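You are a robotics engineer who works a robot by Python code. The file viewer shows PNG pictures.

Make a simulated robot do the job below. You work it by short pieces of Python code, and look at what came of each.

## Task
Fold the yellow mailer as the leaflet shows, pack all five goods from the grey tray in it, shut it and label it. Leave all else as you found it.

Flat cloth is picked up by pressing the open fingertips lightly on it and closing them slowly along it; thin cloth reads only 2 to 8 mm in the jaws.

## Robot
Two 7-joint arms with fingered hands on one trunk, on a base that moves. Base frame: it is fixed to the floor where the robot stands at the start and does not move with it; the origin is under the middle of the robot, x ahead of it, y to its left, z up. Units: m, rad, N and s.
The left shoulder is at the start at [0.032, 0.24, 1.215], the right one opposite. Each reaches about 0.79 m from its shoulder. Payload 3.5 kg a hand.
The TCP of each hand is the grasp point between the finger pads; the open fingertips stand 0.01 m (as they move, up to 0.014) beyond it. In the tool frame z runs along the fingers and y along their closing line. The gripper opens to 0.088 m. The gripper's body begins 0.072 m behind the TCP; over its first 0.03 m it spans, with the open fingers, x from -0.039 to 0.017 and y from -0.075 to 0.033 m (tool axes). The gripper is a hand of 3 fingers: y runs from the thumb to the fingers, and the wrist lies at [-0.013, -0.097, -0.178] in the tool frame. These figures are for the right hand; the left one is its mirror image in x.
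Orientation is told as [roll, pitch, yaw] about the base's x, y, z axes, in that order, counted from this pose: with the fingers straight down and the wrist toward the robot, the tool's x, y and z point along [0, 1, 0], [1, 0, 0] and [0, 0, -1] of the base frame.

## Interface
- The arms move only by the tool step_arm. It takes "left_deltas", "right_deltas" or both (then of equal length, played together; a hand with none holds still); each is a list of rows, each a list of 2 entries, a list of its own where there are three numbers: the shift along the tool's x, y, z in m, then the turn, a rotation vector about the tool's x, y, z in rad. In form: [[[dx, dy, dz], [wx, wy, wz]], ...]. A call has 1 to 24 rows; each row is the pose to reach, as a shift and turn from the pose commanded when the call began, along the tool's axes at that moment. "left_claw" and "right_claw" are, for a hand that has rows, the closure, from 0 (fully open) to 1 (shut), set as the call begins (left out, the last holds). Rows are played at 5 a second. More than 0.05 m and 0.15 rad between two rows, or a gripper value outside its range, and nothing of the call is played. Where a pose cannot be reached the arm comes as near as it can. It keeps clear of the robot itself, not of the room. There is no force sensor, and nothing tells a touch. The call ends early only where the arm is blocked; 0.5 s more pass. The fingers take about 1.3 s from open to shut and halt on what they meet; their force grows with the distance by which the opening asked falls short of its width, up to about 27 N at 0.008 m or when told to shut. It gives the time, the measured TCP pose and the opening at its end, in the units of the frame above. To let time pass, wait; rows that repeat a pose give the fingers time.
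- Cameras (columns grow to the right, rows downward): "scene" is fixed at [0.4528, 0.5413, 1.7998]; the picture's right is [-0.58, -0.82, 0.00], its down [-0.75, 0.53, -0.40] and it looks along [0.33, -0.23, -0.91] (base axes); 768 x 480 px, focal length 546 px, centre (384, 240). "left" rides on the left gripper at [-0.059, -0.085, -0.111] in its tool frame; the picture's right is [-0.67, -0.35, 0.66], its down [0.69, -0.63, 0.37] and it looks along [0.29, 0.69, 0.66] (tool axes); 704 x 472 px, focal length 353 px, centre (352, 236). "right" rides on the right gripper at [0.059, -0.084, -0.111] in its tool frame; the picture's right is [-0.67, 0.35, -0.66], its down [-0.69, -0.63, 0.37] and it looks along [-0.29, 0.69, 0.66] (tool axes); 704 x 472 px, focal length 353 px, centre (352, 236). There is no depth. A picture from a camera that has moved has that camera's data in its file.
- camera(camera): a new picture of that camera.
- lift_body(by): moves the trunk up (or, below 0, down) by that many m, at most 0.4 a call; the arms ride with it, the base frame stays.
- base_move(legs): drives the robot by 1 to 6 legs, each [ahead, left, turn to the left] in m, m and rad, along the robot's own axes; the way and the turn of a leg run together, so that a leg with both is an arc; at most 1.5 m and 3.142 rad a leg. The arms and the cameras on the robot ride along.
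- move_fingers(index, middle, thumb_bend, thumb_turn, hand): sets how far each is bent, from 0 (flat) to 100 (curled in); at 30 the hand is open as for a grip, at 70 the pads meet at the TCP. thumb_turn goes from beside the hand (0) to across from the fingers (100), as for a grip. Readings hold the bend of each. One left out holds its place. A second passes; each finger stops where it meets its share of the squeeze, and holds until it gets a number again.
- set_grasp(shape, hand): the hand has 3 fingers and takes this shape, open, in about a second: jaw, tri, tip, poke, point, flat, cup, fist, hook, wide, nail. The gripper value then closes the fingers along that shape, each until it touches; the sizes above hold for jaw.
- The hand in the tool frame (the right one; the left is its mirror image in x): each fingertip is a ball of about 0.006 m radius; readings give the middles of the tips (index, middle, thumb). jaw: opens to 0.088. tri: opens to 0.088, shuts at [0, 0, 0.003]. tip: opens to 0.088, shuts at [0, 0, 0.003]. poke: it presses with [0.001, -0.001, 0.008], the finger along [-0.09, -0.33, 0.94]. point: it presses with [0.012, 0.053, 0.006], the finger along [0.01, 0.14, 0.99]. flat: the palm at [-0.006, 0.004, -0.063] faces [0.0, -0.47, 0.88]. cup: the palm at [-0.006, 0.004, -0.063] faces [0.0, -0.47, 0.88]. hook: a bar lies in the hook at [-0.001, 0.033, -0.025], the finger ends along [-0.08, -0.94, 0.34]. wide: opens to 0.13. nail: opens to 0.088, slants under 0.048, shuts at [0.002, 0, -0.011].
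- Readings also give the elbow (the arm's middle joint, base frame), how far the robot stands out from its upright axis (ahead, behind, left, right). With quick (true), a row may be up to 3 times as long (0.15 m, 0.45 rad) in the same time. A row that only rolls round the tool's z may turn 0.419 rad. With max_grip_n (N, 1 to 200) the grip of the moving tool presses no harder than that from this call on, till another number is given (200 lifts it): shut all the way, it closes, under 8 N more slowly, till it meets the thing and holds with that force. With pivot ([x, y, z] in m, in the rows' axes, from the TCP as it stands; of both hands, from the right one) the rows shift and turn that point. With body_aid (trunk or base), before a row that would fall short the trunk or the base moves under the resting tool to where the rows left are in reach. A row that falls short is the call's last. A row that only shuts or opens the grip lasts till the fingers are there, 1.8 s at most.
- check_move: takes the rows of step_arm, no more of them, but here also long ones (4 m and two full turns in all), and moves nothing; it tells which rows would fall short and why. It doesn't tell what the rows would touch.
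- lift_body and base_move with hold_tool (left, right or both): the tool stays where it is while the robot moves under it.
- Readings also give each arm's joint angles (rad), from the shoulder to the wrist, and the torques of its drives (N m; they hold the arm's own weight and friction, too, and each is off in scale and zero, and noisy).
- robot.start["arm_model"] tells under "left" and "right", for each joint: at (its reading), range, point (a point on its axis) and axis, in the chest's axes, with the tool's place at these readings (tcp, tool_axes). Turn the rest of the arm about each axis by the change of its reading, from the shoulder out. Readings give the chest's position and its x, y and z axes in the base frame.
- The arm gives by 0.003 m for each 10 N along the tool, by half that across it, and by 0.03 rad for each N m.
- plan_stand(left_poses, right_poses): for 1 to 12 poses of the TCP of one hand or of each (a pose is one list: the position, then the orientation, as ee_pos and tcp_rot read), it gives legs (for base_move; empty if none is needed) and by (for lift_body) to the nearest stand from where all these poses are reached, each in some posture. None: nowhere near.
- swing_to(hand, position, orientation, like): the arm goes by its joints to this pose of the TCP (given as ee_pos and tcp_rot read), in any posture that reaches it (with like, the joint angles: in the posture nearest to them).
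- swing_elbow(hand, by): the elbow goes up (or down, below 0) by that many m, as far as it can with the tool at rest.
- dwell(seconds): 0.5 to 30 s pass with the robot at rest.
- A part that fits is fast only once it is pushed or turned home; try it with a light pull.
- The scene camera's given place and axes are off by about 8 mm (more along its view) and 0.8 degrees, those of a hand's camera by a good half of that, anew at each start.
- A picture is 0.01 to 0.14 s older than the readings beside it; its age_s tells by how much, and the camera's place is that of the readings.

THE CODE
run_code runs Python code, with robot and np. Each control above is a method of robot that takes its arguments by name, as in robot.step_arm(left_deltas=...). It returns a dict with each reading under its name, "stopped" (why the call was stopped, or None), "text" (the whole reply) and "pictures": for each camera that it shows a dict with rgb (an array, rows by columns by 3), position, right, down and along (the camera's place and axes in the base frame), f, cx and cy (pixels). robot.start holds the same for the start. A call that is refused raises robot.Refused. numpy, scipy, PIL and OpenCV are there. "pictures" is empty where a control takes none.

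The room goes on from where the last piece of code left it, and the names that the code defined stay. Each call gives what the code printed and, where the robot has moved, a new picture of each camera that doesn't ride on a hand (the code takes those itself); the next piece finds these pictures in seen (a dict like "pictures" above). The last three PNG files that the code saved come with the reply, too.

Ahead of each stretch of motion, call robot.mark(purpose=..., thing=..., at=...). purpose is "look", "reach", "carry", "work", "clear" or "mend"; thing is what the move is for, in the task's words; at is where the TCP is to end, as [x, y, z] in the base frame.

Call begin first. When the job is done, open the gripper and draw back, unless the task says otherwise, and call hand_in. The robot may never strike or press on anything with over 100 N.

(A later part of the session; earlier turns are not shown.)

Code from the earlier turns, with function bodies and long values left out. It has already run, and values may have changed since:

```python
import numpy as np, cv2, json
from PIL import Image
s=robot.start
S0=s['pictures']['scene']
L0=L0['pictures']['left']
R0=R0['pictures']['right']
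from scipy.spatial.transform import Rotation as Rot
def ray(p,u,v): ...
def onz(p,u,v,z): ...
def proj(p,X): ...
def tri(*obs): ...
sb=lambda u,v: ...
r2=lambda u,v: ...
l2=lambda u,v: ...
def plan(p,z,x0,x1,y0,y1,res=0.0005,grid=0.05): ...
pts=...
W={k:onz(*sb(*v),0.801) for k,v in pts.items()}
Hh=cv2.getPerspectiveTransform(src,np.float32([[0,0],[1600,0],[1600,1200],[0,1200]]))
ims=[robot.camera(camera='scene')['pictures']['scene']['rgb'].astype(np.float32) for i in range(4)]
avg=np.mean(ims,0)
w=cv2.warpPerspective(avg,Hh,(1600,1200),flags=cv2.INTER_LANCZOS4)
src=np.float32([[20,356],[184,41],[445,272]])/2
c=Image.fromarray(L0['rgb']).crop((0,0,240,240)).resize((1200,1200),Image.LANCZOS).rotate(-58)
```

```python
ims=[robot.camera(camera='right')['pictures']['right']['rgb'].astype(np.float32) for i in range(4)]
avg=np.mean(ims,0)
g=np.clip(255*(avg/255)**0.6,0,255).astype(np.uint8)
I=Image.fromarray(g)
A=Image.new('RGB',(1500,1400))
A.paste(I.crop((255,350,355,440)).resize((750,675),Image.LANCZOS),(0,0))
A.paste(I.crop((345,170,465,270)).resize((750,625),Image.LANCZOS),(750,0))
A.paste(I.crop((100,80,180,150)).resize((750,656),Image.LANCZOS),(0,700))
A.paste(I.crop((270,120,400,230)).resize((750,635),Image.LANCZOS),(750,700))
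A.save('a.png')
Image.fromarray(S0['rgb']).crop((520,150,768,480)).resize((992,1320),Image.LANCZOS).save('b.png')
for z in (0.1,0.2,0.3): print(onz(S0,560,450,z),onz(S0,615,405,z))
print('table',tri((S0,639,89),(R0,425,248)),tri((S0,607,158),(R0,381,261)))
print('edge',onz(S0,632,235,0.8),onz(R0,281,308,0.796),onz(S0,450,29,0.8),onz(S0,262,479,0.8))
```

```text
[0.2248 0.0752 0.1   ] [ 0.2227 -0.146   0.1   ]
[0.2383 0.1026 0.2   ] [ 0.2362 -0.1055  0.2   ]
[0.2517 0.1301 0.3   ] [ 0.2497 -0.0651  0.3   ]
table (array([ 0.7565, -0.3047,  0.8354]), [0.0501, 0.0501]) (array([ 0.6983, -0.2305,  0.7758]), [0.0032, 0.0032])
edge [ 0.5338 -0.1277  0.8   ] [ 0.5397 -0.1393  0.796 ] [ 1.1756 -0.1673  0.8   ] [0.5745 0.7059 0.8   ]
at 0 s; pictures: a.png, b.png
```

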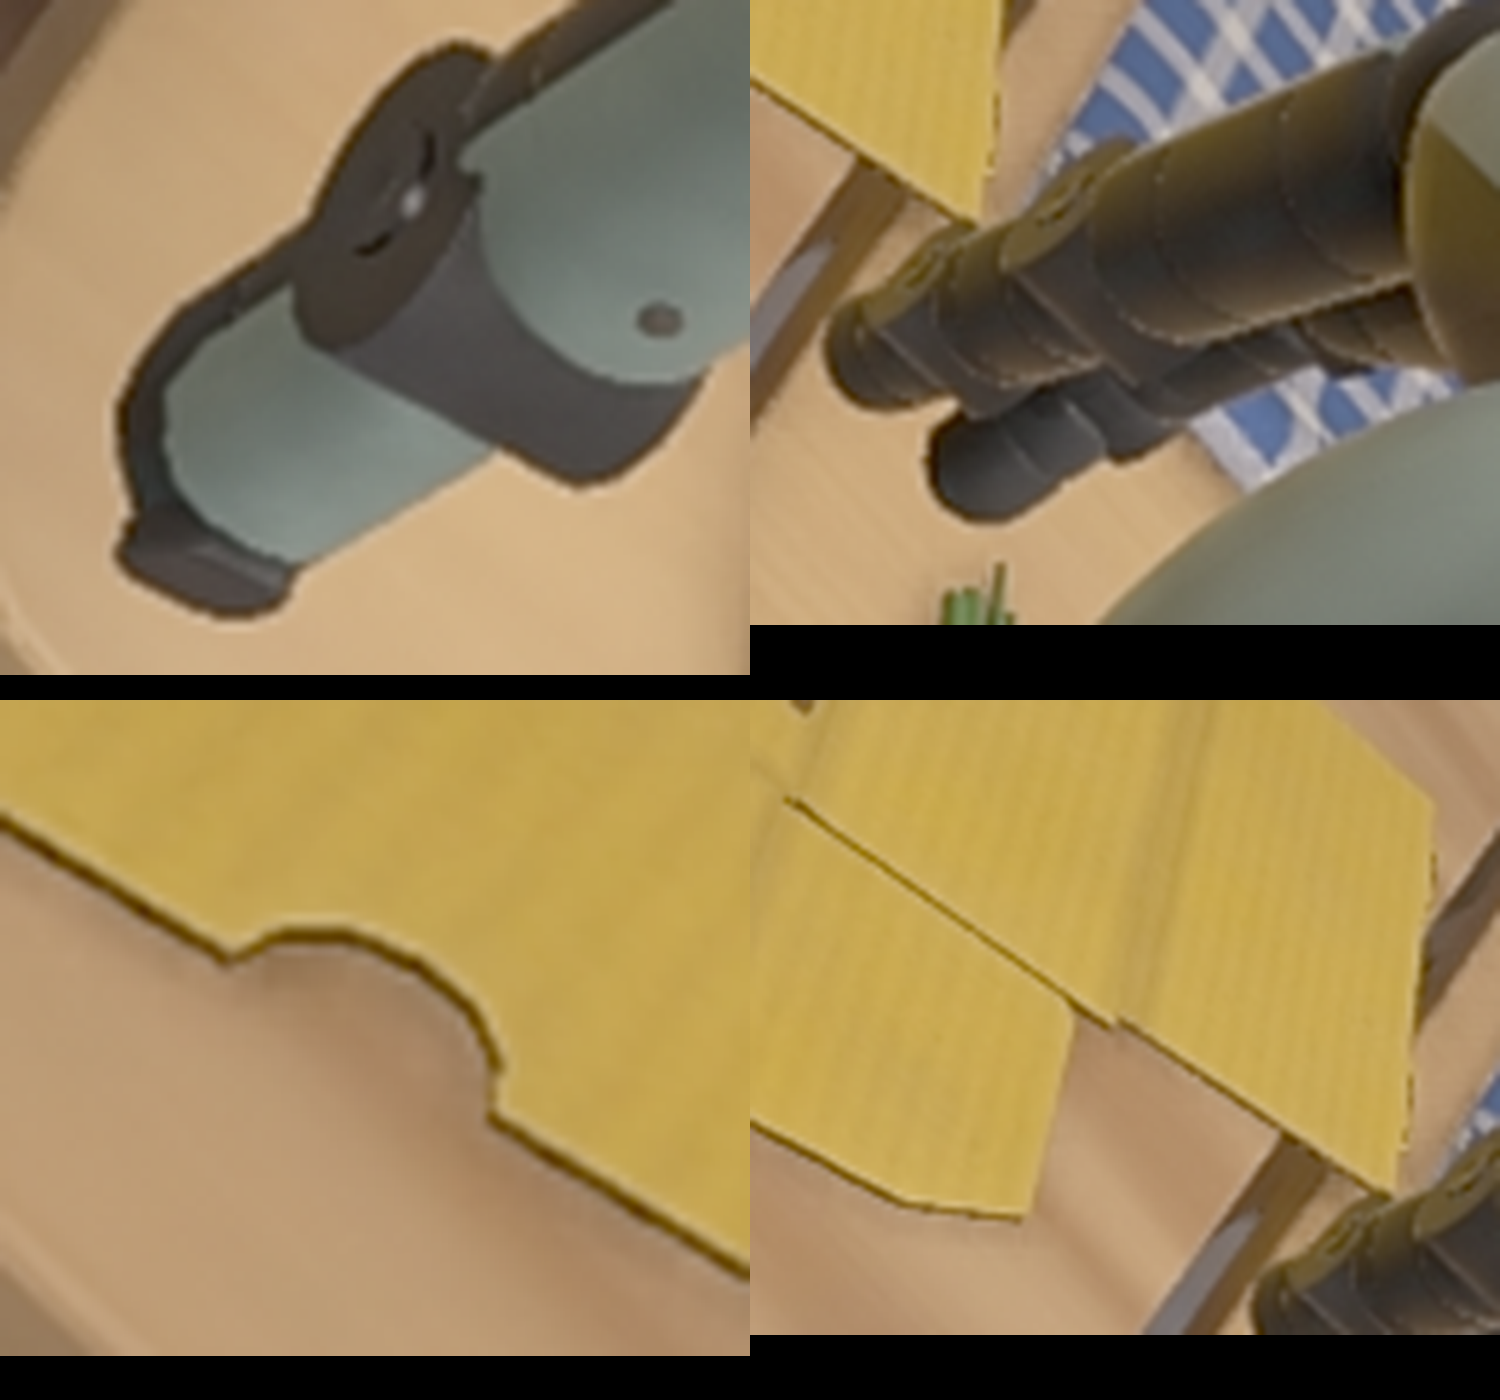

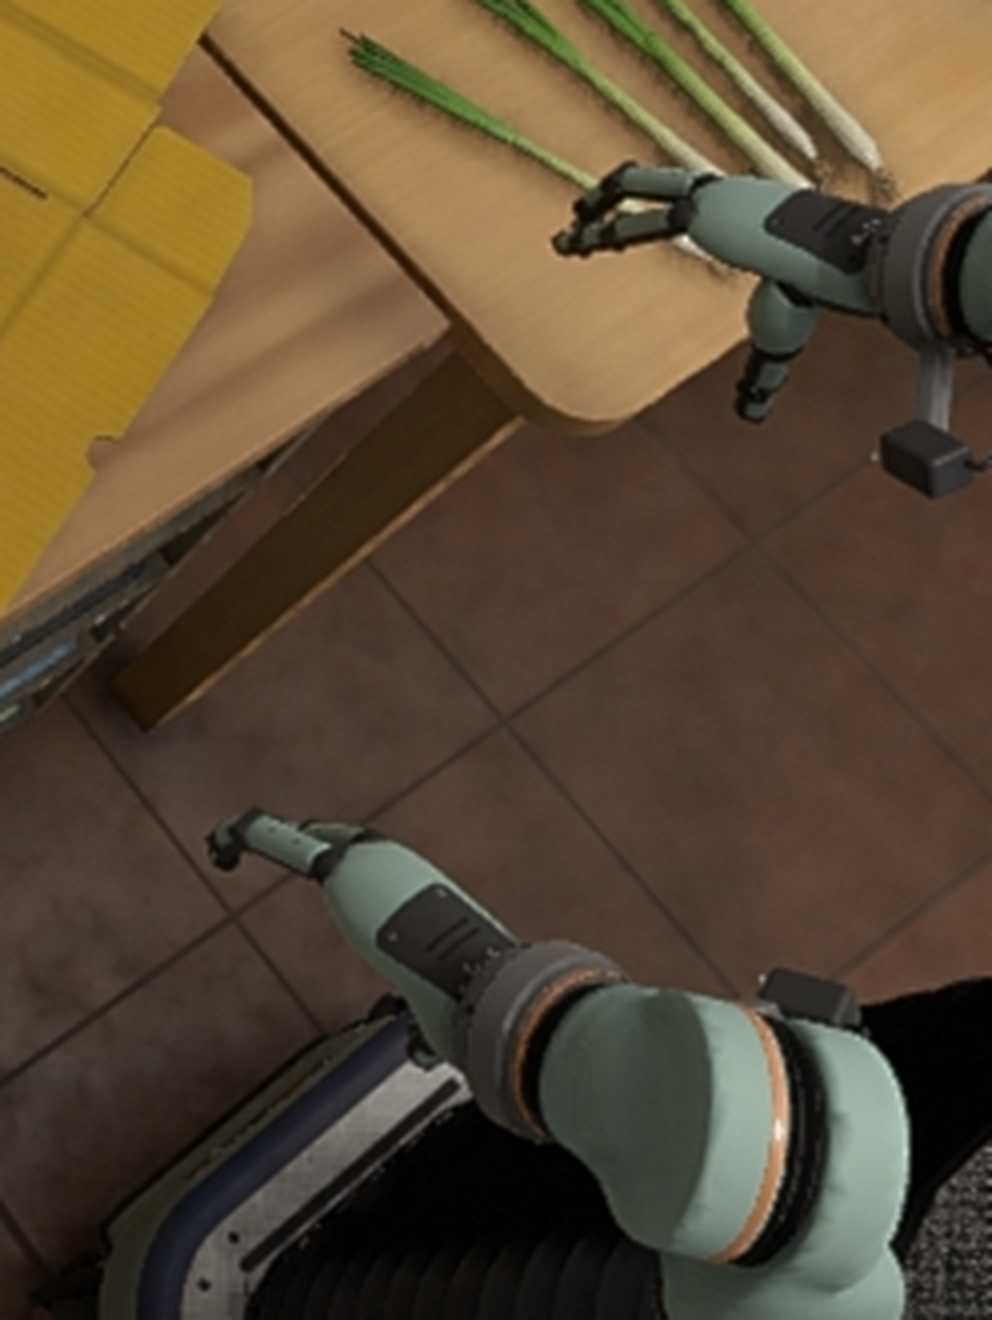

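```python
import time
RZ0=np.array([[0,1,0],[1,0,0],[0,0,-1.]]).T
def rpy2R(r): return Rot.from_euler('xyz',r).as_matrix()@RZ0
def R2rpy(R): return Rot.from_matrix(R@RZ0.T).as_euler('xyz')
pr=np.array(s['right_ee_pos']);Rr=rpy2R(s['right_tcp_rot'])
def toolpt(p,u,v,x,pp,RR):
    o,d=ray(p,u,v); o=RR.T@(o-pp); d=RR.T@d
    return o+d*(x-o[0])/d[0]
for n,(u,v,x) in dict(itip=(735,453,.005),idip=(765,437,.006),ipip=(812,420,.007),imcp=(930,378,.009),mtip=(766,488,-.0096),ttip=(572,826,0),tip_=(638,768,0.002),tmcp=(772,688,0.003),tbulge=(870,600,0.003),tcmc=(960,530,0.003)).items():
    print(n,toolpt(R0,u/2,v/2,x,pr,Rr))
sc=lambda u,v:(S0,520+u/4,150+v/4)
for n,(a,b) in dict(itip=((562,245),(735,453)),ipip=((612,238),(812,420)),imcp=((685,220),(930,378)),ttip=((752,410),(572,826)),tmcp=((778,345),(772,688)),tb=((780,315),(870,600))).items():
    X,e=tri(sc(*a),r2(*b)); print(n,Rr.T@(X-pr),e)
print('sidetable',tri((S0,563,134),(R0,395,194)), tri((S0,607,158),(R0,385,261)),tri((S0,714,97),(R0,508,411)))
print(proj(S0,[pr+Rr@np.array(t) for t in s['right_fingertips']]), 520+562/4,150+245/4,520+752/4,150+410/4)
print(proj(R0,[pr+Rr@np.array(t) for t in s['right_fingertips']])*2)
pl=np.array(s['left_ee_pos']);Rl=rpy2R(s['left_tcp_rot'])
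print(proj(S0,[pl+Rl@np.array(t) for t in s['left_fingertips']]),520+220/4,150+852/4)
print(proj(L0,[pl+Rl@np.array(t) for t in s['left_fingertips']])*2)
```

```text
itip [0.005  0.0554 0.0106]
idip [ 0.006   0.0525 -0.0029]
ipip [ 0.007   0.0451 -0.0219]
imcp [ 0.009   0.0312 -0.0565]
mtip [-0.0096  0.0572  0.0127]
ttip [-0.     -0.045   0.0103]
tip_ [ 0.002  -0.0369 -0.0057]
tmcp [ 0.003  -0.0273 -0.0338]
tbulge [ 0.003  -0.015  -0.0489]
tcmc [ 0.003  -0.0063 -0.0628]
itip [0.0052 0.0562 0.0118] [0.0007, 0.0007]
ipip [ 0.0092  0.0434 -0.0217] [0.002, 0.002]
imcp [ 0.0098  0.029  -0.0575] [0.0002, 0.0002]
ttip [ 0.     -0.0451  0.0105] [0.0002, 0.0002]
tmcp [ 0.0064 -0.0305 -0.0379] [0.0001, 0.0001]
tb [ 0.009  -0.0218 -0.0548] [0.0001, 0.0001]
sidetable (array([ 0.7978, -0.1918,  0.7902]), [0.0027, 0.0027]) (array([ 0.6983, -0.2311,  0.7791]), [0.0007, 0.0007]) (array([ 0.6798, -0.5624,  0.7625]), [0.0055, 0.0055])
[[666.249  211.2517]
 [671.9207 206.9621]
 [713.2647 252.2184]] 660.5 211.25 708.0 252.5
[[749.131  454.7788]
 [784.2734 493.8088]
 [589.831  853.4041]]
[[584.26   362.2383]
 [577.1092 367.4451]
 [628.0635 417.171 ]] 575.0 363.0
[[672.0282 455.1702]
 [640.2333 493.3979]
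 [841.5298 847.5863]]
at 0 s; pictures: none, as the robot has not moved
```

```python
from scipy.optimize import least_squares
CAL={k:np.zeros(6) for k in ('scene','left','right')}
def cal(p,name,c=None):
    c=CAL[name] if c is None else c
    Rc=np.stack([p['right'],p['down'],p['along']],1)
    U,_,Vt=np.linalg.svd(Rc);Rc=U@Vt
    R2=Rc@Rot.from_rotvec(c[3:]).as_matrix()
    q=dict(p);q['position']=np.array(p['position'])+Rc@c[:3];q['right'],q['down'],q['along']=R2.T;q['name']=name
    return q
RAW={'S0':(S0,'scene'),'L0':(L0,'left'),'R0':(R0,'right')}
OBS=[]
def add(n,view,u,v,sg=0.7): OBS.append((n,view,u,v,sg))
def addS(n,u,v): add(n,'S0',300+u/4,20+v/4,0.5)
for n,sv,rv,lv in [('b_sRF',(769,620),(594,150),None),('b_sRN',(900,700),(563,227),None),('b_sLF',(541,915),None,(609,262)),('b_sLN',(678,1007),None,(665,285)),
 ('b_nR',(1000,960),(305,249),(907,127)),('b_nL',(975,990),(249,211),(877,164)),('b_e1',(1133,700),(636,417),None),('b_iRN',(1103,520),(763,409),None),('b_iRF',(881,391),(778,274),None),('b_bNR',(966,737),(553,273),None),
 ('lab1',(646,281),(791,66),None),('lab2',(761,218),(852,148),None),('lab3',(523,133),(833,40),None),('lab4',(639,79),(881,112),None),('disp',(568,335),(727,101),None),('b_dL',(183,815),None,(485,289))]:
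    addS(n,*sv)
    if rv: add(n,'R0',rv[0]/2,rv[1]/2)
    if lv: add(n,'L0',lv[0]/2,lv[1]/2)
add('lfTR','S0',233.3,58.5);add('lfTR','L0',92,20.5);add('lfBR','S0',296,193.7);add('lfBR','L0',222.5,136)
KN=[]
for view,X,u,v,sg in [('S0',pr+Rr@np.array(s['right_fingertips'][0]),661.5,211,1.5),('S0',pr+Rr@np.array(s['right_fingertips'][2]),708.3,252,1.5),('S0',pl+Rl@np.array(s['left_fingertips'][0]),577,360,2.5),
  ('R0',pr+Rr@np.array(s['right_fingertips'][0]),369,226,3),('R0',pr+Rr@np.array(s['right_fingertips'][1]),385,244,3),('R0',pr+Rr@np.array(s['right_fingertips'][2]),287,413,4),
  ('L0',pl+Rl@np.array(s['left_fingertips'][0]),335,214,3),('L0',pl+Rl@np.array(s['left_fingertips'][1]),317,232,3),('L0',pl+Rl@np.array(s['left_fingertips'][2]),422,410,4)]:
    KN.append((view,X,u,v,sg))
def BA(zprior=None,verbose=True):
    names=sorted({o[0] for o in OBS})
    X0=[]
    for n in names:
        ob=[(cal(*RAW[o[1]]),o[2],o[3]) for o in OBS if o[0]==n]
        X0.append(tri(*ob)[0] if len(ob)>1 else onz(*ob[0],0.8))
    x0=np.concatenate([CAL['scene'],CAL['left'],CAL['right'],[0.8],np.ravel(X0)])
    def f(x):
        c=dict(scene=x[:6],left=x[6:12],right=x[12:18]);P=dict(zip(names,x[19:].reshape(-1,3)))
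        V={k:cal(p,nm,c[nm]) for k,(p,nm) in RAW.items()}
        r=[x[:6]/np.array([.005,.005,.008,.008,.008,.008]),x[6:12]/np.array([.003,.003,.004,.005,.005,.005]),x[12:18]/np.array([.003,.003,.004,.005,.005,.005])]
        r+=[[(P[n][2]-x[18])/0.0004] for n in names if n.startswith('b_')]
        if zprior: r.append([(x[18]-zprior[0])/zprior[1]])
        for n,vw,u,v,sg in OBS: r.append((proj(V[vw],P[n])-[u,v])/sg)
        for vw,X,u,v,sg in KN: r.append((proj(V[vw],X)-[u,v])/sg)
        return np.concatenate(r)
    r=least_squares(f,x0,loss='soft_l1',x_scale=0.01)
    x=r.x;CAL.update(scene=x[:6],left=x[6:12],right=x[12:18])
    C=np.linalg.inv(r.jac.T@r.jac)
    if verbose: print(CAL,'zb',x[18],'+-',np.sqrt(C[18,18]),'rms',np.sqrt(np.mean(r.fun**2)),np.abs(r.fun).max())
    return x[18],dict(zip(names,x[19:].reshape(-1,3)))
zb,PT=BA()
for k in PT: print(k,PT[k])
def planF(p,z,c,th,u0,u1,v0,v1,res=0.0005,grid=0.05,gain=1.0):
    us=np.arange(u1,u0,-res); vs=np.arange(v1,v0,-res)
    U,V=np.meshgrid(us-res/2,vs-res/2,indexing='ij')
    P=np.stack([c[0]+U*np.cos(th)-V*np.sin(th),c[1]+U*np.sin(th)+V*np.cos(th),np.full_like(U,z)],-1)
    uv=proj(p,P).astype(np.float32)
    im=cv2.remap(p['rgb'],uv[...,0]-.5,uv[...,1]-.5,cv2.INTER_CUBIC)
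    im=np.ascontiguousarray(np.clip(im*gain,0,255).astype(np.uint8))
    if grid:
        for x in np.arange(np.ceil(u0/grid)*grid,u1,grid):
            r=int(round((u1-x)/res)); cv2.putText(im,'%.2f'%x,(2,r-2),0,0.45,(255,255,255),1)
            for y in np.arange(np.ceil(v0/grid)*grid,v1,grid):
                cc=int(round((v1-y)/res)); cv2.drawMarker(im,(cc,r),(0,255,255),cv2.MARKER_CROSS,7,1)
        for y in np.arange(np.ceil(v0/grid)*grid,v1,grid):
            cc=int(round((v1-y)/res)); cv2.putText(im,'%.2f'%y,(cc+2,12),0,0.45,(255,255,255),1)
    return im
c0=(PT['b_sRF']+PT['b_sRN']+PT['b_sLF']+PT['b_sLN'])/4
d=PT['b_sLF']+PT['b_sLN']-PT['b_sRF']-PT['b_sRN']; th0=np.arctan2(-d[0],d[1]); print(c0,np.degrees(th0))
Sc=cal(S0,'scene'); Sc['rgb']=np.mean([robot.camera(camera='scene')['pictures']['scene']['rgb'] for i in range(4)],0).astype(np.float32)
Image.fromarray(planF(Sc,zb,c0,th0,-0.2,0.4,-0.3,0.3,res=0.0004,gain=1.3)).save('a.png')
```

```text
{'scene': array([ 0.0006,  0.0006, -0.0074,  0.0003,  0.0022,  0.0002]), 'left': array([ 0.0002,  0.0047, -0.0014,  0.0009,  0.0049, -0.0009]), 'right': array([ 0.0028,  0.0014, -0.0071,  0.0038, -0.0005,  0.0053])} zb 0.80506242986221 +- 0.002819674769723091 rms 0.5480364936759453 2.0963957881766078
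b_bNR [ 0.6871 -0.0288  0.805 ]
b_dL [0.8841 0.3266 0.8051]
b_e1 [ 0.6533 -0.113   0.8052]
b_iRF [ 0.8767 -0.137   0.805 ]
b_iRN [ 0.7433 -0.1784  0.8051]
b_nL [0.5801 0.0639 0.8052]
b_nR [0.5849 0.0419 0.805 ]
b_sLF [0.7349 0.212  0.805 ]
b_sLN [0.6574 0.1877 0.8051]
b_sRF [0.7991 0.0104 0.805 ]
b_sRN [ 0.7222 -0.0141  0.805 ]
disp [ 1.008  -0.0173  0.8037]
lab1 [ 0.9734 -0.0346  0.8738]
lab2 [ 0.97   -0.111   0.8746]
lab3 [ 1.0901 -0.0414  0.8765]
lab4 [ 1.0827 -0.1161  0.8767]
lfBR [1.0027 0.3723 0.8032]
lfTR [1.1506 0.3645 1.0639]
[0.7284 0.099  0.805 ] 17.743502923716218
at 0 s; pictures: a.png
```

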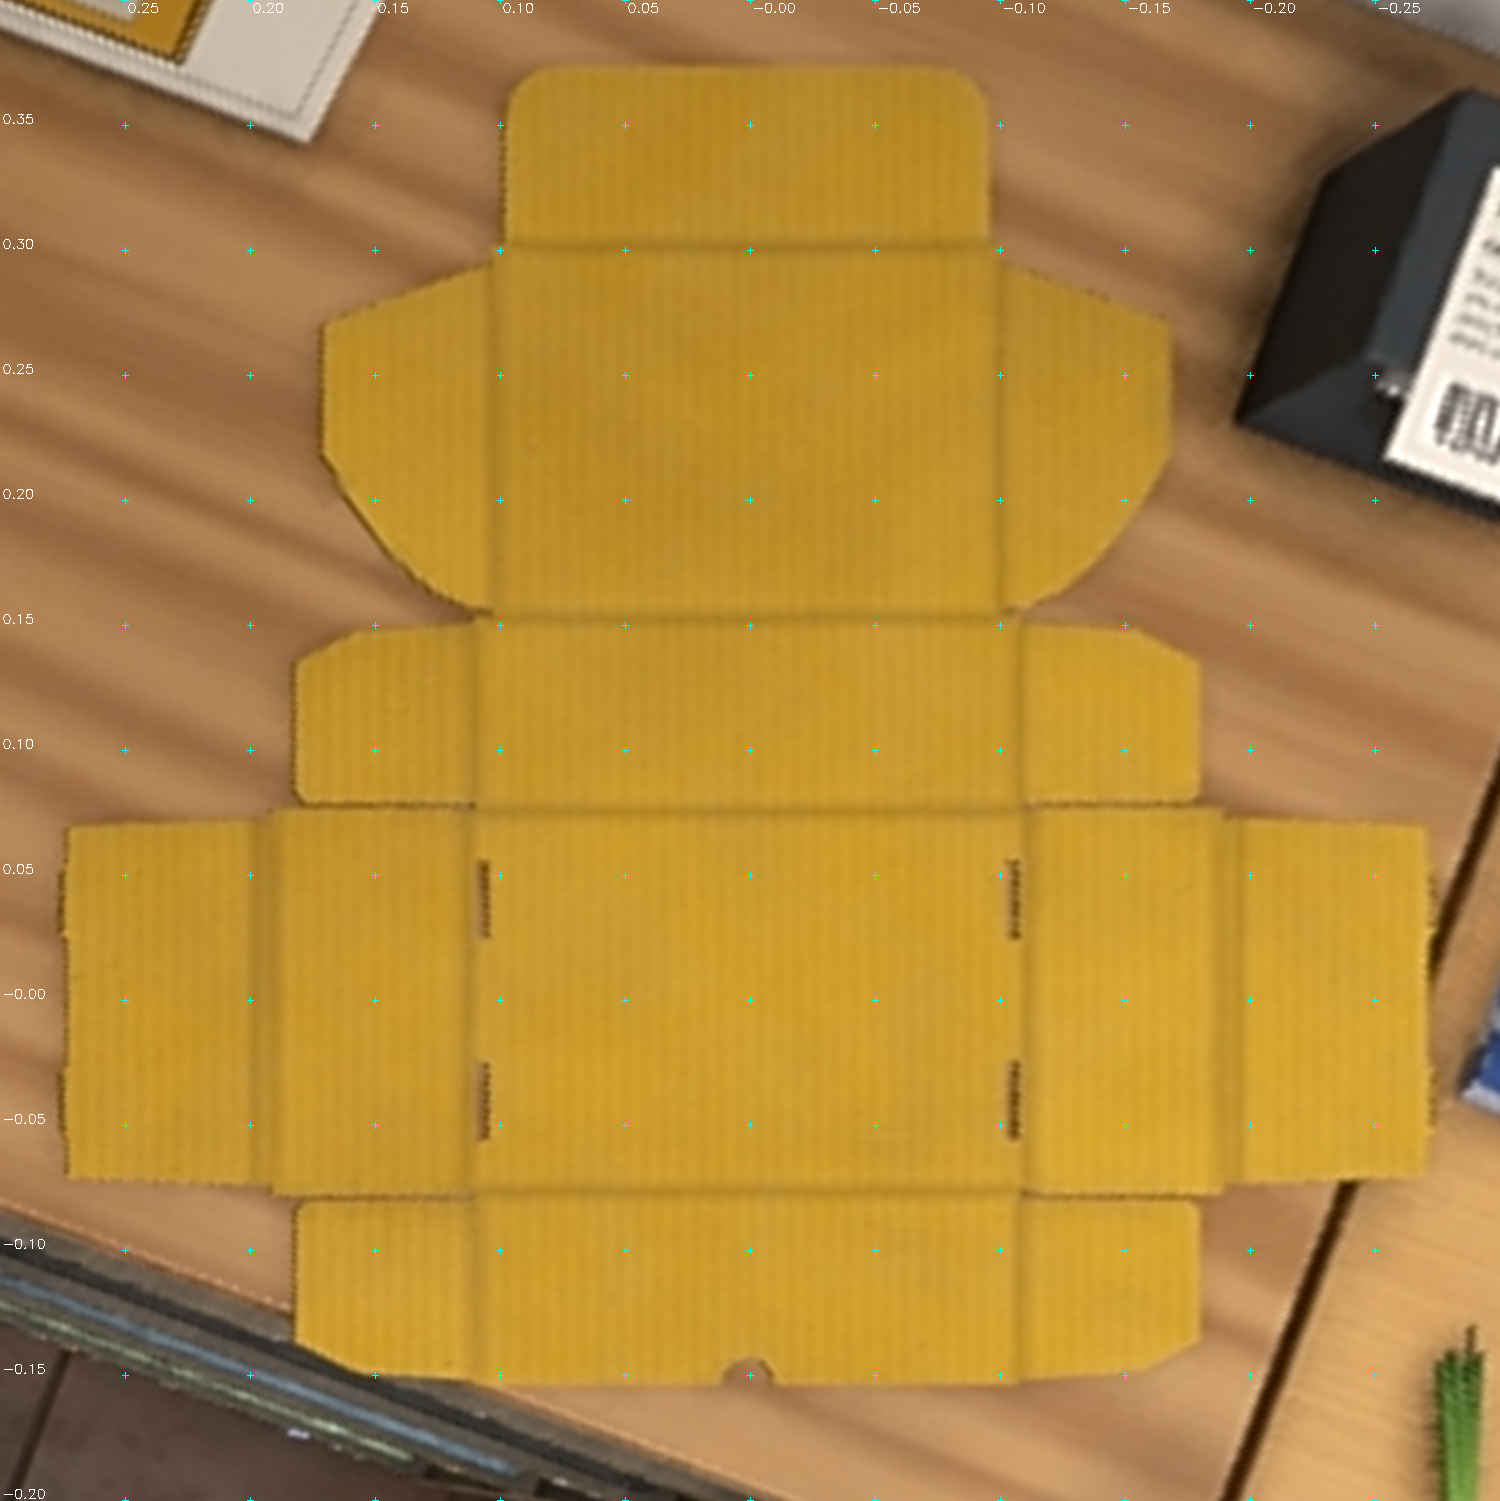

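```python
Rc=cal(R0,'right');Lc=cal(L0,'left')
Rc['rgb']=np.mean([robot.camera(camera='right')['pictures']['right']['rgb'] for i in range(3)],0).astype(np.float32)
def zoom(p,box,k,gam=1.0):
    a=np.clip(255*(np.asarray(p['rgb'],np.float32)/255)**gam,0,255).astype(np.uint8)
    return Image.fromarray(a).crop(box).resize((int((box[2]-box[0])*k),int((box[3]-box[1])*k)),Image.LANCZOS)
def side(ims,name):
    A=Image.new('RGB',(sum(i.width for i in ims),max(i.height for i in ims)));x=0
    for i in ims: A.paste(i,(x,0));x+=i.width
    A.save(name)
zoom(Sc,(440,0,768,280),5,0.8).save('a.png')
zoom(Rc,(220,90,600,472),4,0.8).save('b.png')
side([Image.fromarray(planF(p,0.78,(0,0),0,0.4,1.2,-0.45,-0.05,res=0.0007)) for p in (Sc,Rc)],'c.png')
```

```text
at 0 s; pictures: a.png, b.png, c.png
```

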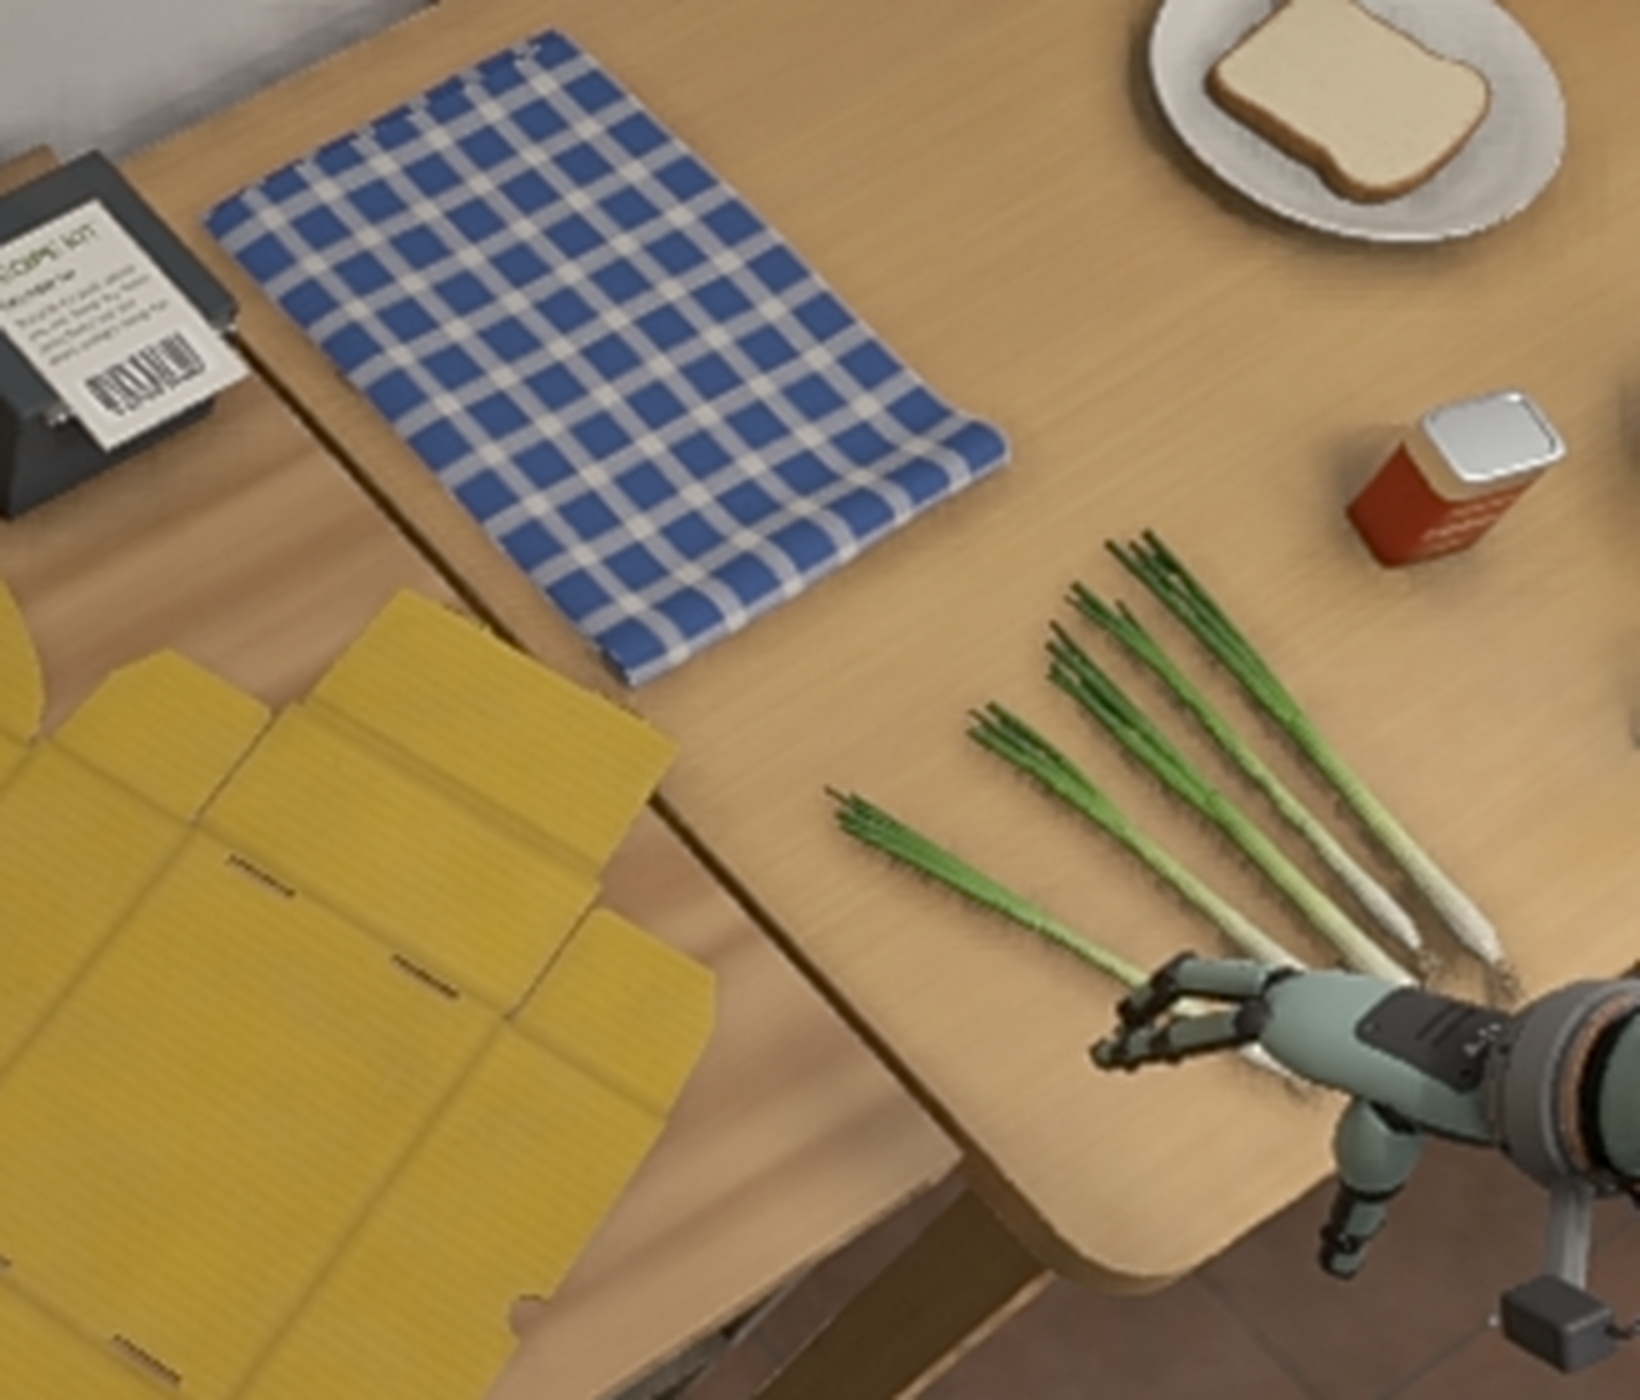

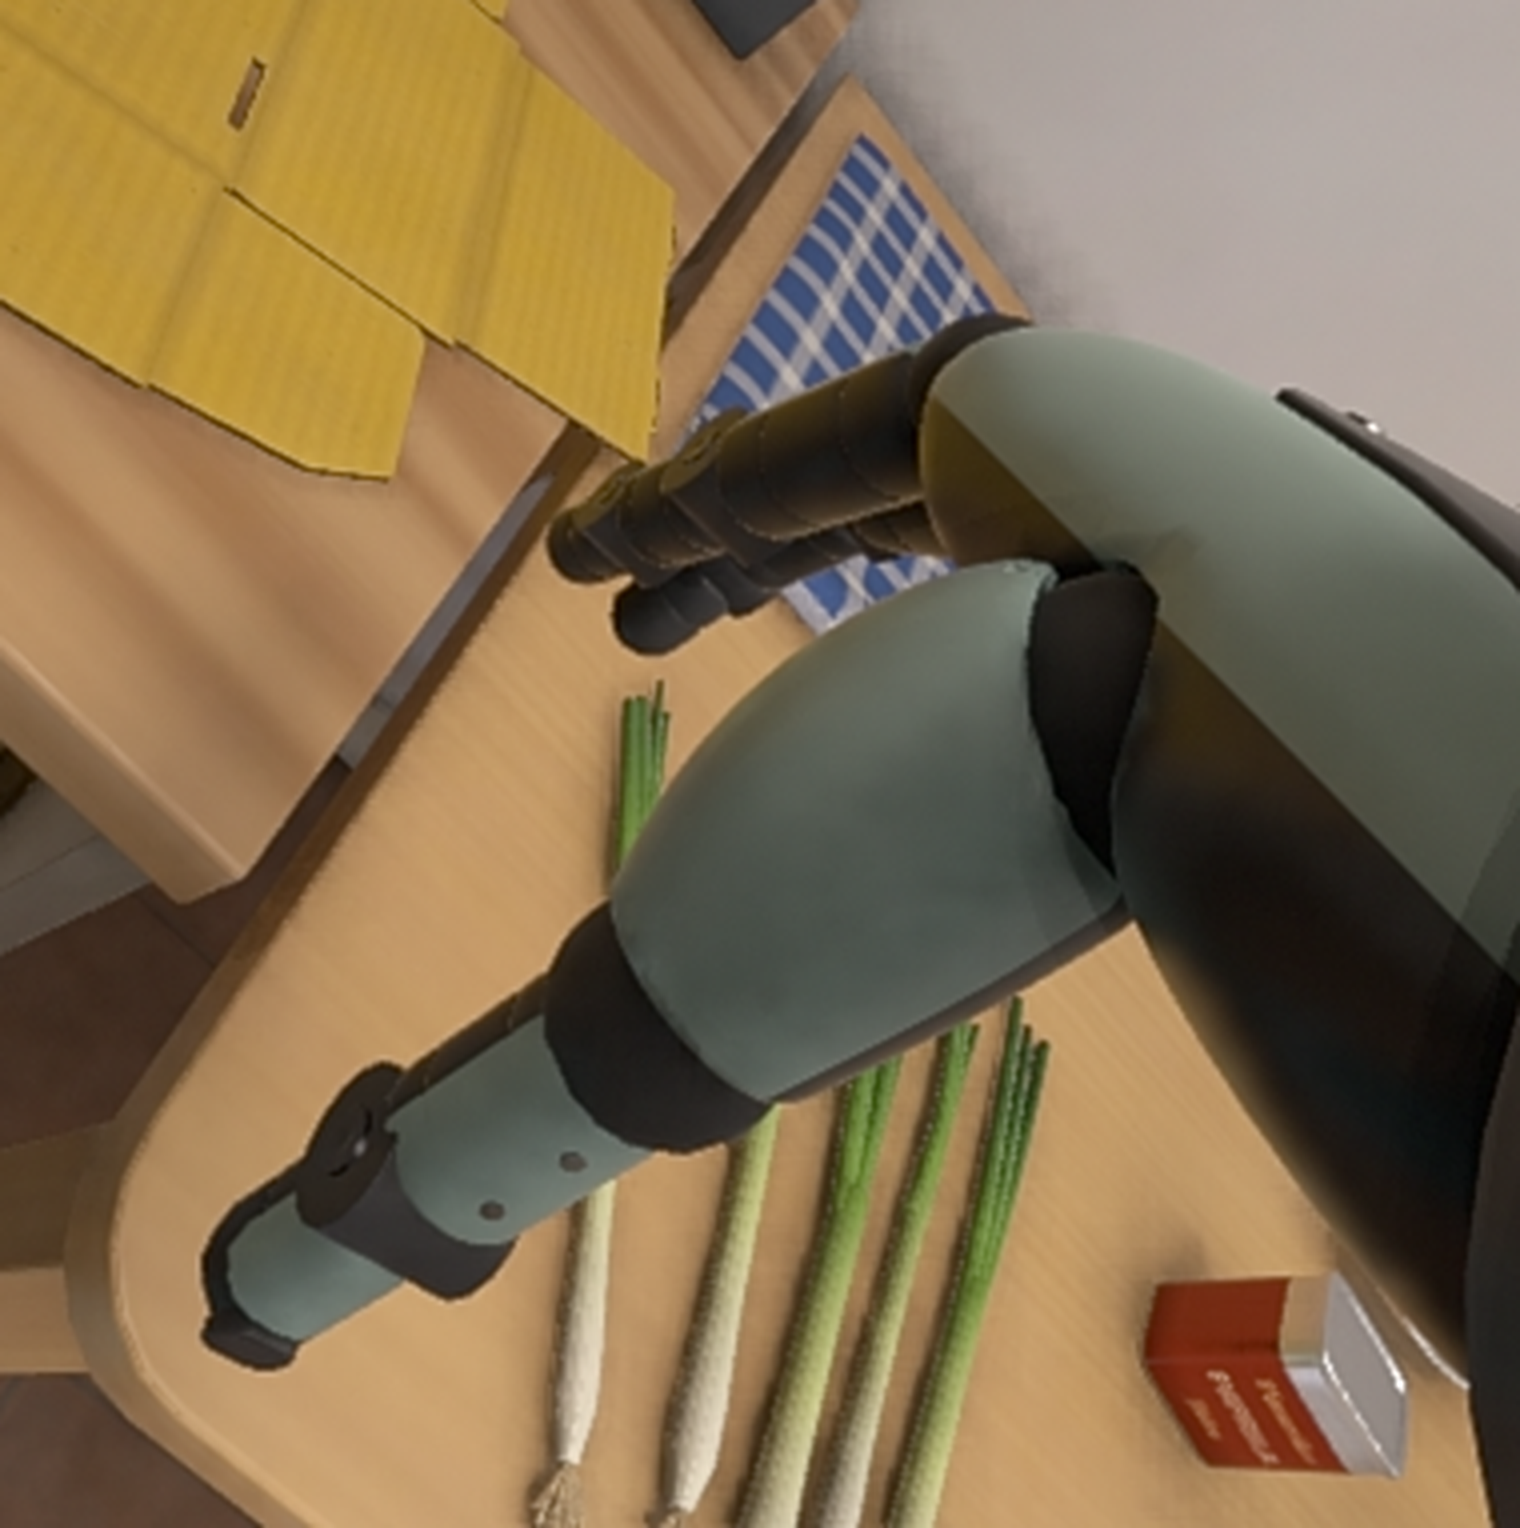

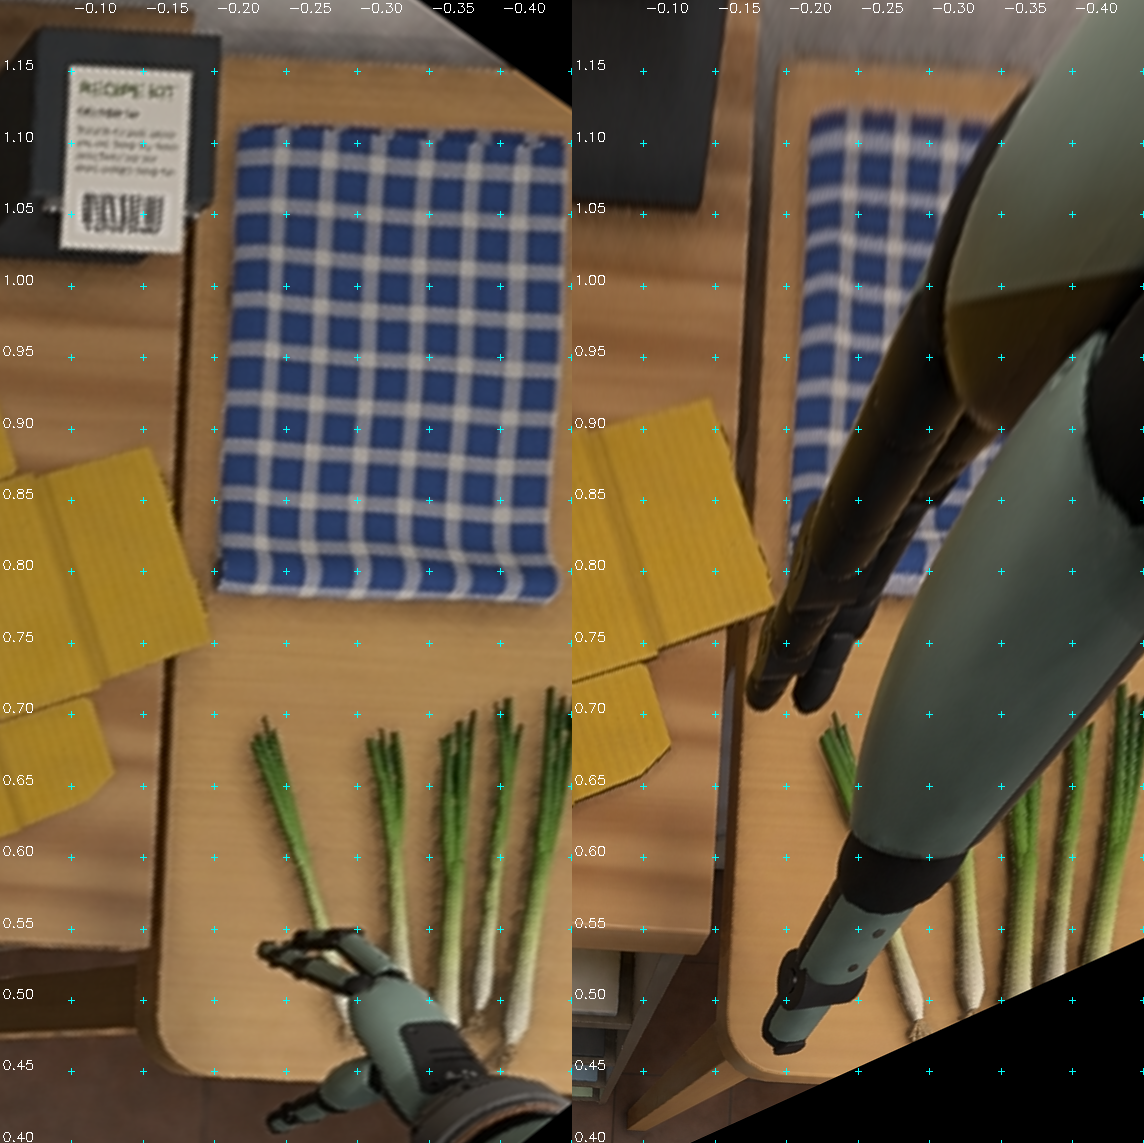

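```python
lib=r'''
from scipy.spatial.transform import Slerp
D=np.radians
def Rx(a): return Rot.from_euler('x',a).as_matrix()
def Ry(a): return Rot.from_euler('y',a).as_matrix()
def Rz(a): return Rot.from_euler('z',a).as_matrix()
def unit(v): v=np.array(v,float); return v/np.linalg.norm(v)
def Rzy(z,y):
    z=unit(z); y=unit(np.array(y,float)-z*np.dot(y,z)); return np.stack([np.cross(y,z),y,z],1)
def ori(yaw=0,pitch=0,roll=0):  # degrees, in box frame; pitch<0: fingers point forward
    return Rz(D(yaw))@Ry(D(pitch))@Rx(D(roll))@RZ0
# ---------- box frame
BOX=dict(c=np.array([0.7284,0.099,0.805]),th=D(17.74))
def B2W(p): return BOX['c']+np.asarray(p,float)@Rz(BOX['th']).T
def W2B(p): return (np.asarray(p,float)-BOX['c'])@Rz(BOX['th'])
def RB(R): return Rz(BOX['th'])@R
HU,HV,HE,HW,LL,HL,TK,SO,SP,SI=0.0762,0.1104,0.1084,0.0772,0.1488,0.1016,0.072,0.0795,0.0075,0.074
ANG=dict(front=0,back=0,lid=0,tuck=0,eFL=0,eFR=0,eBL=0,eBR=0,dL=0,dR=0,sL=0,sR=0,s1L=0,s1R=0,s2L=0,s2R=0)
def panels(A=None):
    a=dict(ANG); a.update(A or {}); P={}; w=np.array([0,0,1.]); U=np.array([1.,0,0]); V=np.array([0,1.,0])
    def fold(d,n,t): t=D(t); return d*np.cos(t)+n*np.sin(t), n*np.cos(t)-d*np.sin(t)
    def mk(name,o,d,e,n,pts): P[name]=dict(o=o,d=d,e=e,n=n,xy=np.array(pts,float),pts=np.array([o+d*x+e*y for x,y in pts]))
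    mk('base',np.zeros(3),U,V,w,[(-HU,-HV),(HU,-HV),(HU,HV),(-HU,HV)])
    ear=[(0,.004),(.069,.004),(.0725,.008),(.0725,.060),(.048,.072),(0,.076)]
    for nm,sg,k in (('front',-1,'F'),('back',1,'B')):
        o=U*sg*HU; d,n=fold(U*sg,w,a[nm]); mk(nm,o,d,V,n,[(0,-HE),(HW,-HE),(HW,HE),(0,HE)])
        for sd,sv in (('L',1),('R',-1)):
            de,ne=fold(V*sv,n,a['e'+k+sd]); mk('e'+k+sd,o+V*sv*HE,de,d,ne,ear)
    o=o+d*HW; d,n=fold(d,n,a['lid']); mk('lid',o,d,V,n,[(0,-HL),(LL,-HL),(LL,HL),(0,HL)])
    for sd,sv in (('L',1),('R',-1)):
        de,ne=fold(V*sv,n,a['d'+sd]); mk('d'+sd,o+V*sv*HL,de,d,ne,[(0,.002),(.027,.012),(.048,.035),(.068,.065),(.068,.117),(0,.141)])
    o=o+d*LL; d,n=fold(d,n,a['tuck']); mk('tuck',o,d,V,n,[(0,-.098),(.056,-.096),(.067,-.09),(TK,-.078),(TK,.078),(.067,.09),(.056,.096),(0,.098)])
    for sd,sv in (('L',1),('R',-1)):
        o=V*sv*HV; d,n=fold(V*sv,w,a['s'+sd]); mk('s'+sd,o,d,U,n,[(0,-.077),(SO,-.077),(SO,.077),(0,.077)])
        o=o+d*SO; d,n=fold(d,n,a['s1'+sd]); mk('s1'+sd,o,d,U,n,[(0,-.074),(SP,-.074),(SP,.074),(0,.074)])
        o=o+d*SP; d,n=fold(d,n,a['s2'+sd]); mk('s2'+sd,o,d,U,n,[(0,-.0735),(SI,-.070),(SI,.070),(0,.0735)])
    return P
def pdist(pn,X):
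    q=X-pn['o']; x=q@pn['d']; y=q@pn['e']; h=q@pn['n']; Q=np.stack([x,y],1); xy=pn['xy']
    dm=np.full(len(X),9.); cr=[]
    for i in range(len(xy)):
        a,b=xy[i],xy[(i+1)%len(xy)]; t=np.clip((Q-a)@(b-a)/((b-a)@(b-a)),0,1)
        dm=np.minimum(dm,np.linalg.norm(Q-a-t[:,None]*(b-a),axis=1)); cr.append((b-a)[0]*(Q-a)[:,1]-(b-a)[1]*(Q-a)[:,0])
    cr=np.array(cr); dm[(cr>=0).all(0)|(cr<=0).all(0)]=0
    return np.hypot(dm,h)
# ---------- hand spheres (tool frame)
def tips(hand,gap):
    g=gap/2+0.006; m=1 if hand=='right' else -1; dz=0.003-max(0,gap-0.088)*0.33
    return np.array([[m*.005,g,dz],[-m*.0095,g,dz],[0,-g,dz-0.001]])
def hand_sph(hand,gap=0.088,T=None):
    T=np.array(tips(hand,gap) if T is None else T,float)
    if hand=='left': T=T*[-1,1,1]
    S=[]
    def seg(n,a,b,r0,r1,k):
        for t in np.linspace(0,1,k): S.append((n,np.array(a)*(1-t)+np.array(b)*t,r0*(1-t)+r1*t))
    for n,M,t,bu in (('idx',[.009,.024,-.066],T[0],.002),('mid',[-.012,.024,-.066],T[1],.012)):
        M=np.array(M); d=unit(t-M); L=np.linalg.norm(t-M); bu=max(bu,np.sqrt(max(0,.0365**2-(L/2)**2))); pip=(M+t)/2+np.array([0,d[2],-d[1]])*bu
        seg(n,M,pip,.009,.008,5); seg(n,pip,t*.8+pip*.2,.008,.0065,5); S.append((n+'T',t,.006))
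    C=np.array([.003,-.011,-.072]); t=T[2]; d=unit(t-C); mcp=C+(t-C)*.42+np.array([0,-d[2],d[1]])*.006
    seg('thb',C,C*.3+mcp*.7,.013,.015,3); seg('thu',mcp,t*.85+mcp*.15,.01,.007,7); S.append(('thuT',t,.006))
    for x in (.005,-.011): seg('palm',[x,.017,-.074],[x-.004,-.03,-.102],.013,.016,5)
    W=np.array([-.013,-.097,-.178]); ax=np.array([0,.602,.799])
    seg('flange',W+ax*.082,W+ax*.06,.031,.037,3); seg('wrist',W+ax*.04,W,.042,.048,3)
    cam=np.array([.059,-.084,-.111]); al=np.array([-.29,.69,.66]); rt=np.array([-.67,.35,-.66])
    seg('cam',cam-al*.014+rt*.008,cam-al*.014-rt*.008,.018,.018,2); seg('cam',cam-al*.02,W+ax*.06,.008,.008,5)
    P=np.array([q[1] for q in S])
    if hand=='left': P=P*[-1,1,1]
    return [q[0] for q in S],P,np.array([q[2] for q in S])
def clear(hand,p,R,gap=0.088,A=None,T=None,lim=0.012,skip=()):   # p,R in box frame
    n,P,r=hand_sph(hand,gap,T); X=np.array(p)+P@R.T; out={}
    for k,pn in panels(A).items():
        if k in skip: continue
        d=pdist(pn,X)-r; i=d.argmin()
        if d[i]<lim: out[k]=(n[i],round(float(d[i])*1000))
    return out
def handhand(pl,Rl,gl,pr,Rr,gr):
    n1,P1,r1=hand_sph('left',gl); n2,P2,r2=hand_sph('right',gr)
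    d=np.linalg.norm((pl+P1@Rl.T)[:,None]-(pr+P2@Rr.T)[None],axis=2)-r1[:,None]-r2[None]
    i,j=np.unravel_index(d.argmin(),d.shape); return n1[i],n2[j],round(float(d[i,j])*1000)
def overlay(p,box=None,k=3,A=None,hands=(),gam=0.8,only=None,pts=()):
    box=box or (0,0,p['rgb'].shape[1],p['rgb'].shape[0]); im=np.array(zoom(p,box,k,gam))
    f=lambda X:((proj(p,X)-box[:2])*k-.5)
    for nm,pn in panels(A).items():
        if only is not None and nm not in only: continue
        X=B2W(pn['pts'])
        for i in range(len(X)):
            sgm=np.linspace(X[i],X[(i+1)%len(X)],12); sgm=sgm[(sgm-p['position'])@p['along']>0.02]
            if len(sgm)>1: cv2.polylines(im,[np.int32(f(sgm)*16)],False,(0,80,255),1,cv2.LINE_AA,4)
    for h,pp,RR,T in hands:
        n,P,r=hand_sph(h,T=T); X=pp+P@RR.T
        for x,rr in zip(X,r):
            z=(x-p['position'])@p['along']
            if z>0.05: cv2.circle(im,tuple(int(t) for t in f(x)),int(rr*p['f']/z*k),(255,0,0),1,cv2.LINE_AA)
    for x in pts: cv2.drawMarker(im,tuple(int(t) for t in f(np.array(x))),(255,0,255),cv2.MARKER_CROSS,14,1)
    return Image.fromarray(im)
# ---------- arm
AM=robot.start['arm_model']
def fk(hand,q):
    m=AM[hand]; R=np.eye(3); t=np.zeros(3); pts=[]
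    for i in range(7):
        a=np.array(m['axis'][i]); c=np.array(m['point'][i]); pts.append(R@c+t)
        Ri=Rot.from_rotvec(unit(a)*(q[i]-m['at'][i])).as_matrix(); t=R@(c-Ri@c)+t; R=R@Ri
    return R@np.array(m['tcp'])+t, R@np.array(m['tool_axes']).T, pts
def ik(hand,p,R,q0=None,chest=None):
    cp,cR=chest or (np.array(ST['chest position']),np.array(ST['chest axes']).T)
    q0=np.array(ST[hand+'_joint angles'] if q0 is None else q0); lo,hi=np.array(AM[hand]['range']).T
    pc=cR.T@(p-cp); Rc=cR.T@R
    def f(q):
        a,b,_=fk(hand,q); return np.concatenate([(a-pc)*10,Rot.from_matrix(b@Rc.T).as_rotvec()*2,(q-q0)*0.01])
    r=least_squares(f,np.clip(q0,lo+.03,hi-.03),bounds=(lo+.02,hi-.02),max_nfev=60)
    pts=[cp+cR@x for x in fk(hand,r.x)[2]]
    return r.x,float(np.linalg.norm(r.fun[:6]))/10,pts
# ---------- motion
ST=dict(robot.start); CMD={}
def upd(r):
    for k,v in r.items():
        if k!='pictures': ST[k]=v
    return r
def meas(h): return np.array(ST[h+'_ee_pos']),rpy2R(ST[h+'_tcp_rot'])
def sync(*hs):
    for h in hs or ('left','right'): CMD[h]=meas(h)
def cmdB(h): return W2B(CMD[h][0]),Rz(-BOX['th'])@CMD[h][1]
def measB(h): p,R=meas(h); return W2B(p),Rz(-BOX['th'])@R
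def tipsB(h): p,R=measB(h); return p+np.array(ST[h+'_fingertips'])@R.T
def toW(L): return [(B2W(p),RB(R)) for p,R in L]
def rows(h,L):
    p0,R0=CMD[h]; return [[(R0.T@(p-p0)).tolist(),Rot.from_matrix(R0.T@R).as_rotvec().tolist()] for p,R in L]
def path(start,way,dp=0.035,dr=0.13,n=None,smooth=0):
    K=[start]+list(way); P=np.array([k[0] for k in K],float); Q=Rot.from_matrix(np.array([k[1] for k in K]))
    c=np.maximum(np.linalg.norm(np.diff(P,axis=0),axis=1)/dp,(Q[1:]*Q[:-1].inv()).magnitude()/dr)+1e-6
    t=np.r_[0,np.cumsum(c)]; n=n or max(1,int(np.ceil(t[-1]))); ts=np.linspace(0,t[-1],n+1)
    X=np.stack([np.interp(ts,t,P[:,i]) for i in range(3)],1); Rs=Slerp(t,Q)(np.clip(ts,0,t[-1])).as_matrix()
    for _ in range(smooth): X[1:-1]=(X[:-2]+2*X[1:-1]+X[2:])/4
    return list(zip(X[1:],Rs[1:]))
def show(hs=('left','right')):
    for h in hs:
        p,R=meas(h); e=p-CMD[h][0]; er=Rot.from_matrix(R@CMD[h][1].T).as_rotvec()
        print(h,'B',W2B(p),'err mm',np.round(e*1000,1),'deg',np.round(np.degrees(er),1),'gap',ST[h+'_finger_gap'],'bend',ST[h+'_bend'],'q',np.round(ST[h+'_joint angles'],2))
def go(left=None,right=None,lc=None,rc=None,quiet=False,**kw):   # lists of world poses
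    n=max(len(left or []),len(right or [])); LS={h:list(L)+[L[-1]]*(n-len(L)) for h,L in (('left',left),('right',right)) if L}
    k=int(np.ceil(n/24)); cuts=np.linspace(0,n,k+1).round().astype(int)
    for i in range(k):
        a=dict(kw)
        for h,L in LS.items():
            a[h+'_deltas']=rows(h,L[cuts[i]:cuts[i+1]]); c=lc if h=='left' else rc
            if c is not None and i==0: a[h+'_claw']=c
        r=upd(robot.step_arm(**a))
        for h,L in LS.items(): CMD[h]=L[cuts[i+1]-1]
        if r['stopped']: print('STOPPED',r['stopped']); print(r['text']); break
    extra=[l for l in r['text'].split('\n') if ':' not in l or l.split(':')[0] not in robot.start]
    if not quiet: print('t',ST['time_s'],extra); show(LS.keys())
    return r
def chk(left=None,right=None):
    a={}
    for h,L in (('left',left),('right',right)):
        if L:
            idx=np.unique(np.linspace(0,len(L)-1,min(24,len(L))).round().astype(int)); a[h+'_deltas']=rows(h,[L[i] for i in idx])
    if len(a)==2:
        n=max(map(len,a.values()))
        for k in a: a[k]=a[k]+[a[k][-1]]*(n-len(a[k]))
    return robot.check_move(**a)['text']
def snap(name,n=2,key=None):
    ps=[robot.camera(camera=name)['pictures'][name] for i in range(n)]; p=dict(ps[-1]); p['rgb']=np.mean([q['rgb'] for q in ps],0).astype(np.float32)
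    if key: RAW[key]=(p,name)
    return cal(p,name)
def HM(*hs): return [(h,*meas(h),ST[h+'_fingertips']) for h in hs or ('left','right')]
'''
open('lib.py','w').write(lib); exec(lib); sync()
overlay(Sc,(300,20,768,480),3.2,hands=HM()).save('a.png')
overlay(Rc,None,2,hands=HM('right')).save('b.png')
print(chk(right=[(np.array([0.7,-0.1,0.85]),ori())]))
print(robot.plan_stand(right_poses=[[0.83,-0.16,0.83,*R2rpy(Rzy([0.5,0.7,-0.45],[0,0,-1]))]],left_poses=[[0.6,0.05,0.81,*R2rpy(ori(-70))]])['text'])
```

```text
right hand would fall short: row 1 (row 1: the arm is stretched; short by 0.01 m and 0.0 rad; the last pose is in reach with the trunk moved by -0.1 m; with body_aid the robot looks for a place from which the rows are in reach)
right fingertips at the last pose, as now bent (base frame): [[0.749, -0.095, 0.848], [0.75, -0.109, 0.847], [0.65, -0.1, 0.849]]
legs: [[0.225, 0.0, 0.0]]
by: -0.1
at 0 s; pictures: scene, a.png, b.png
```

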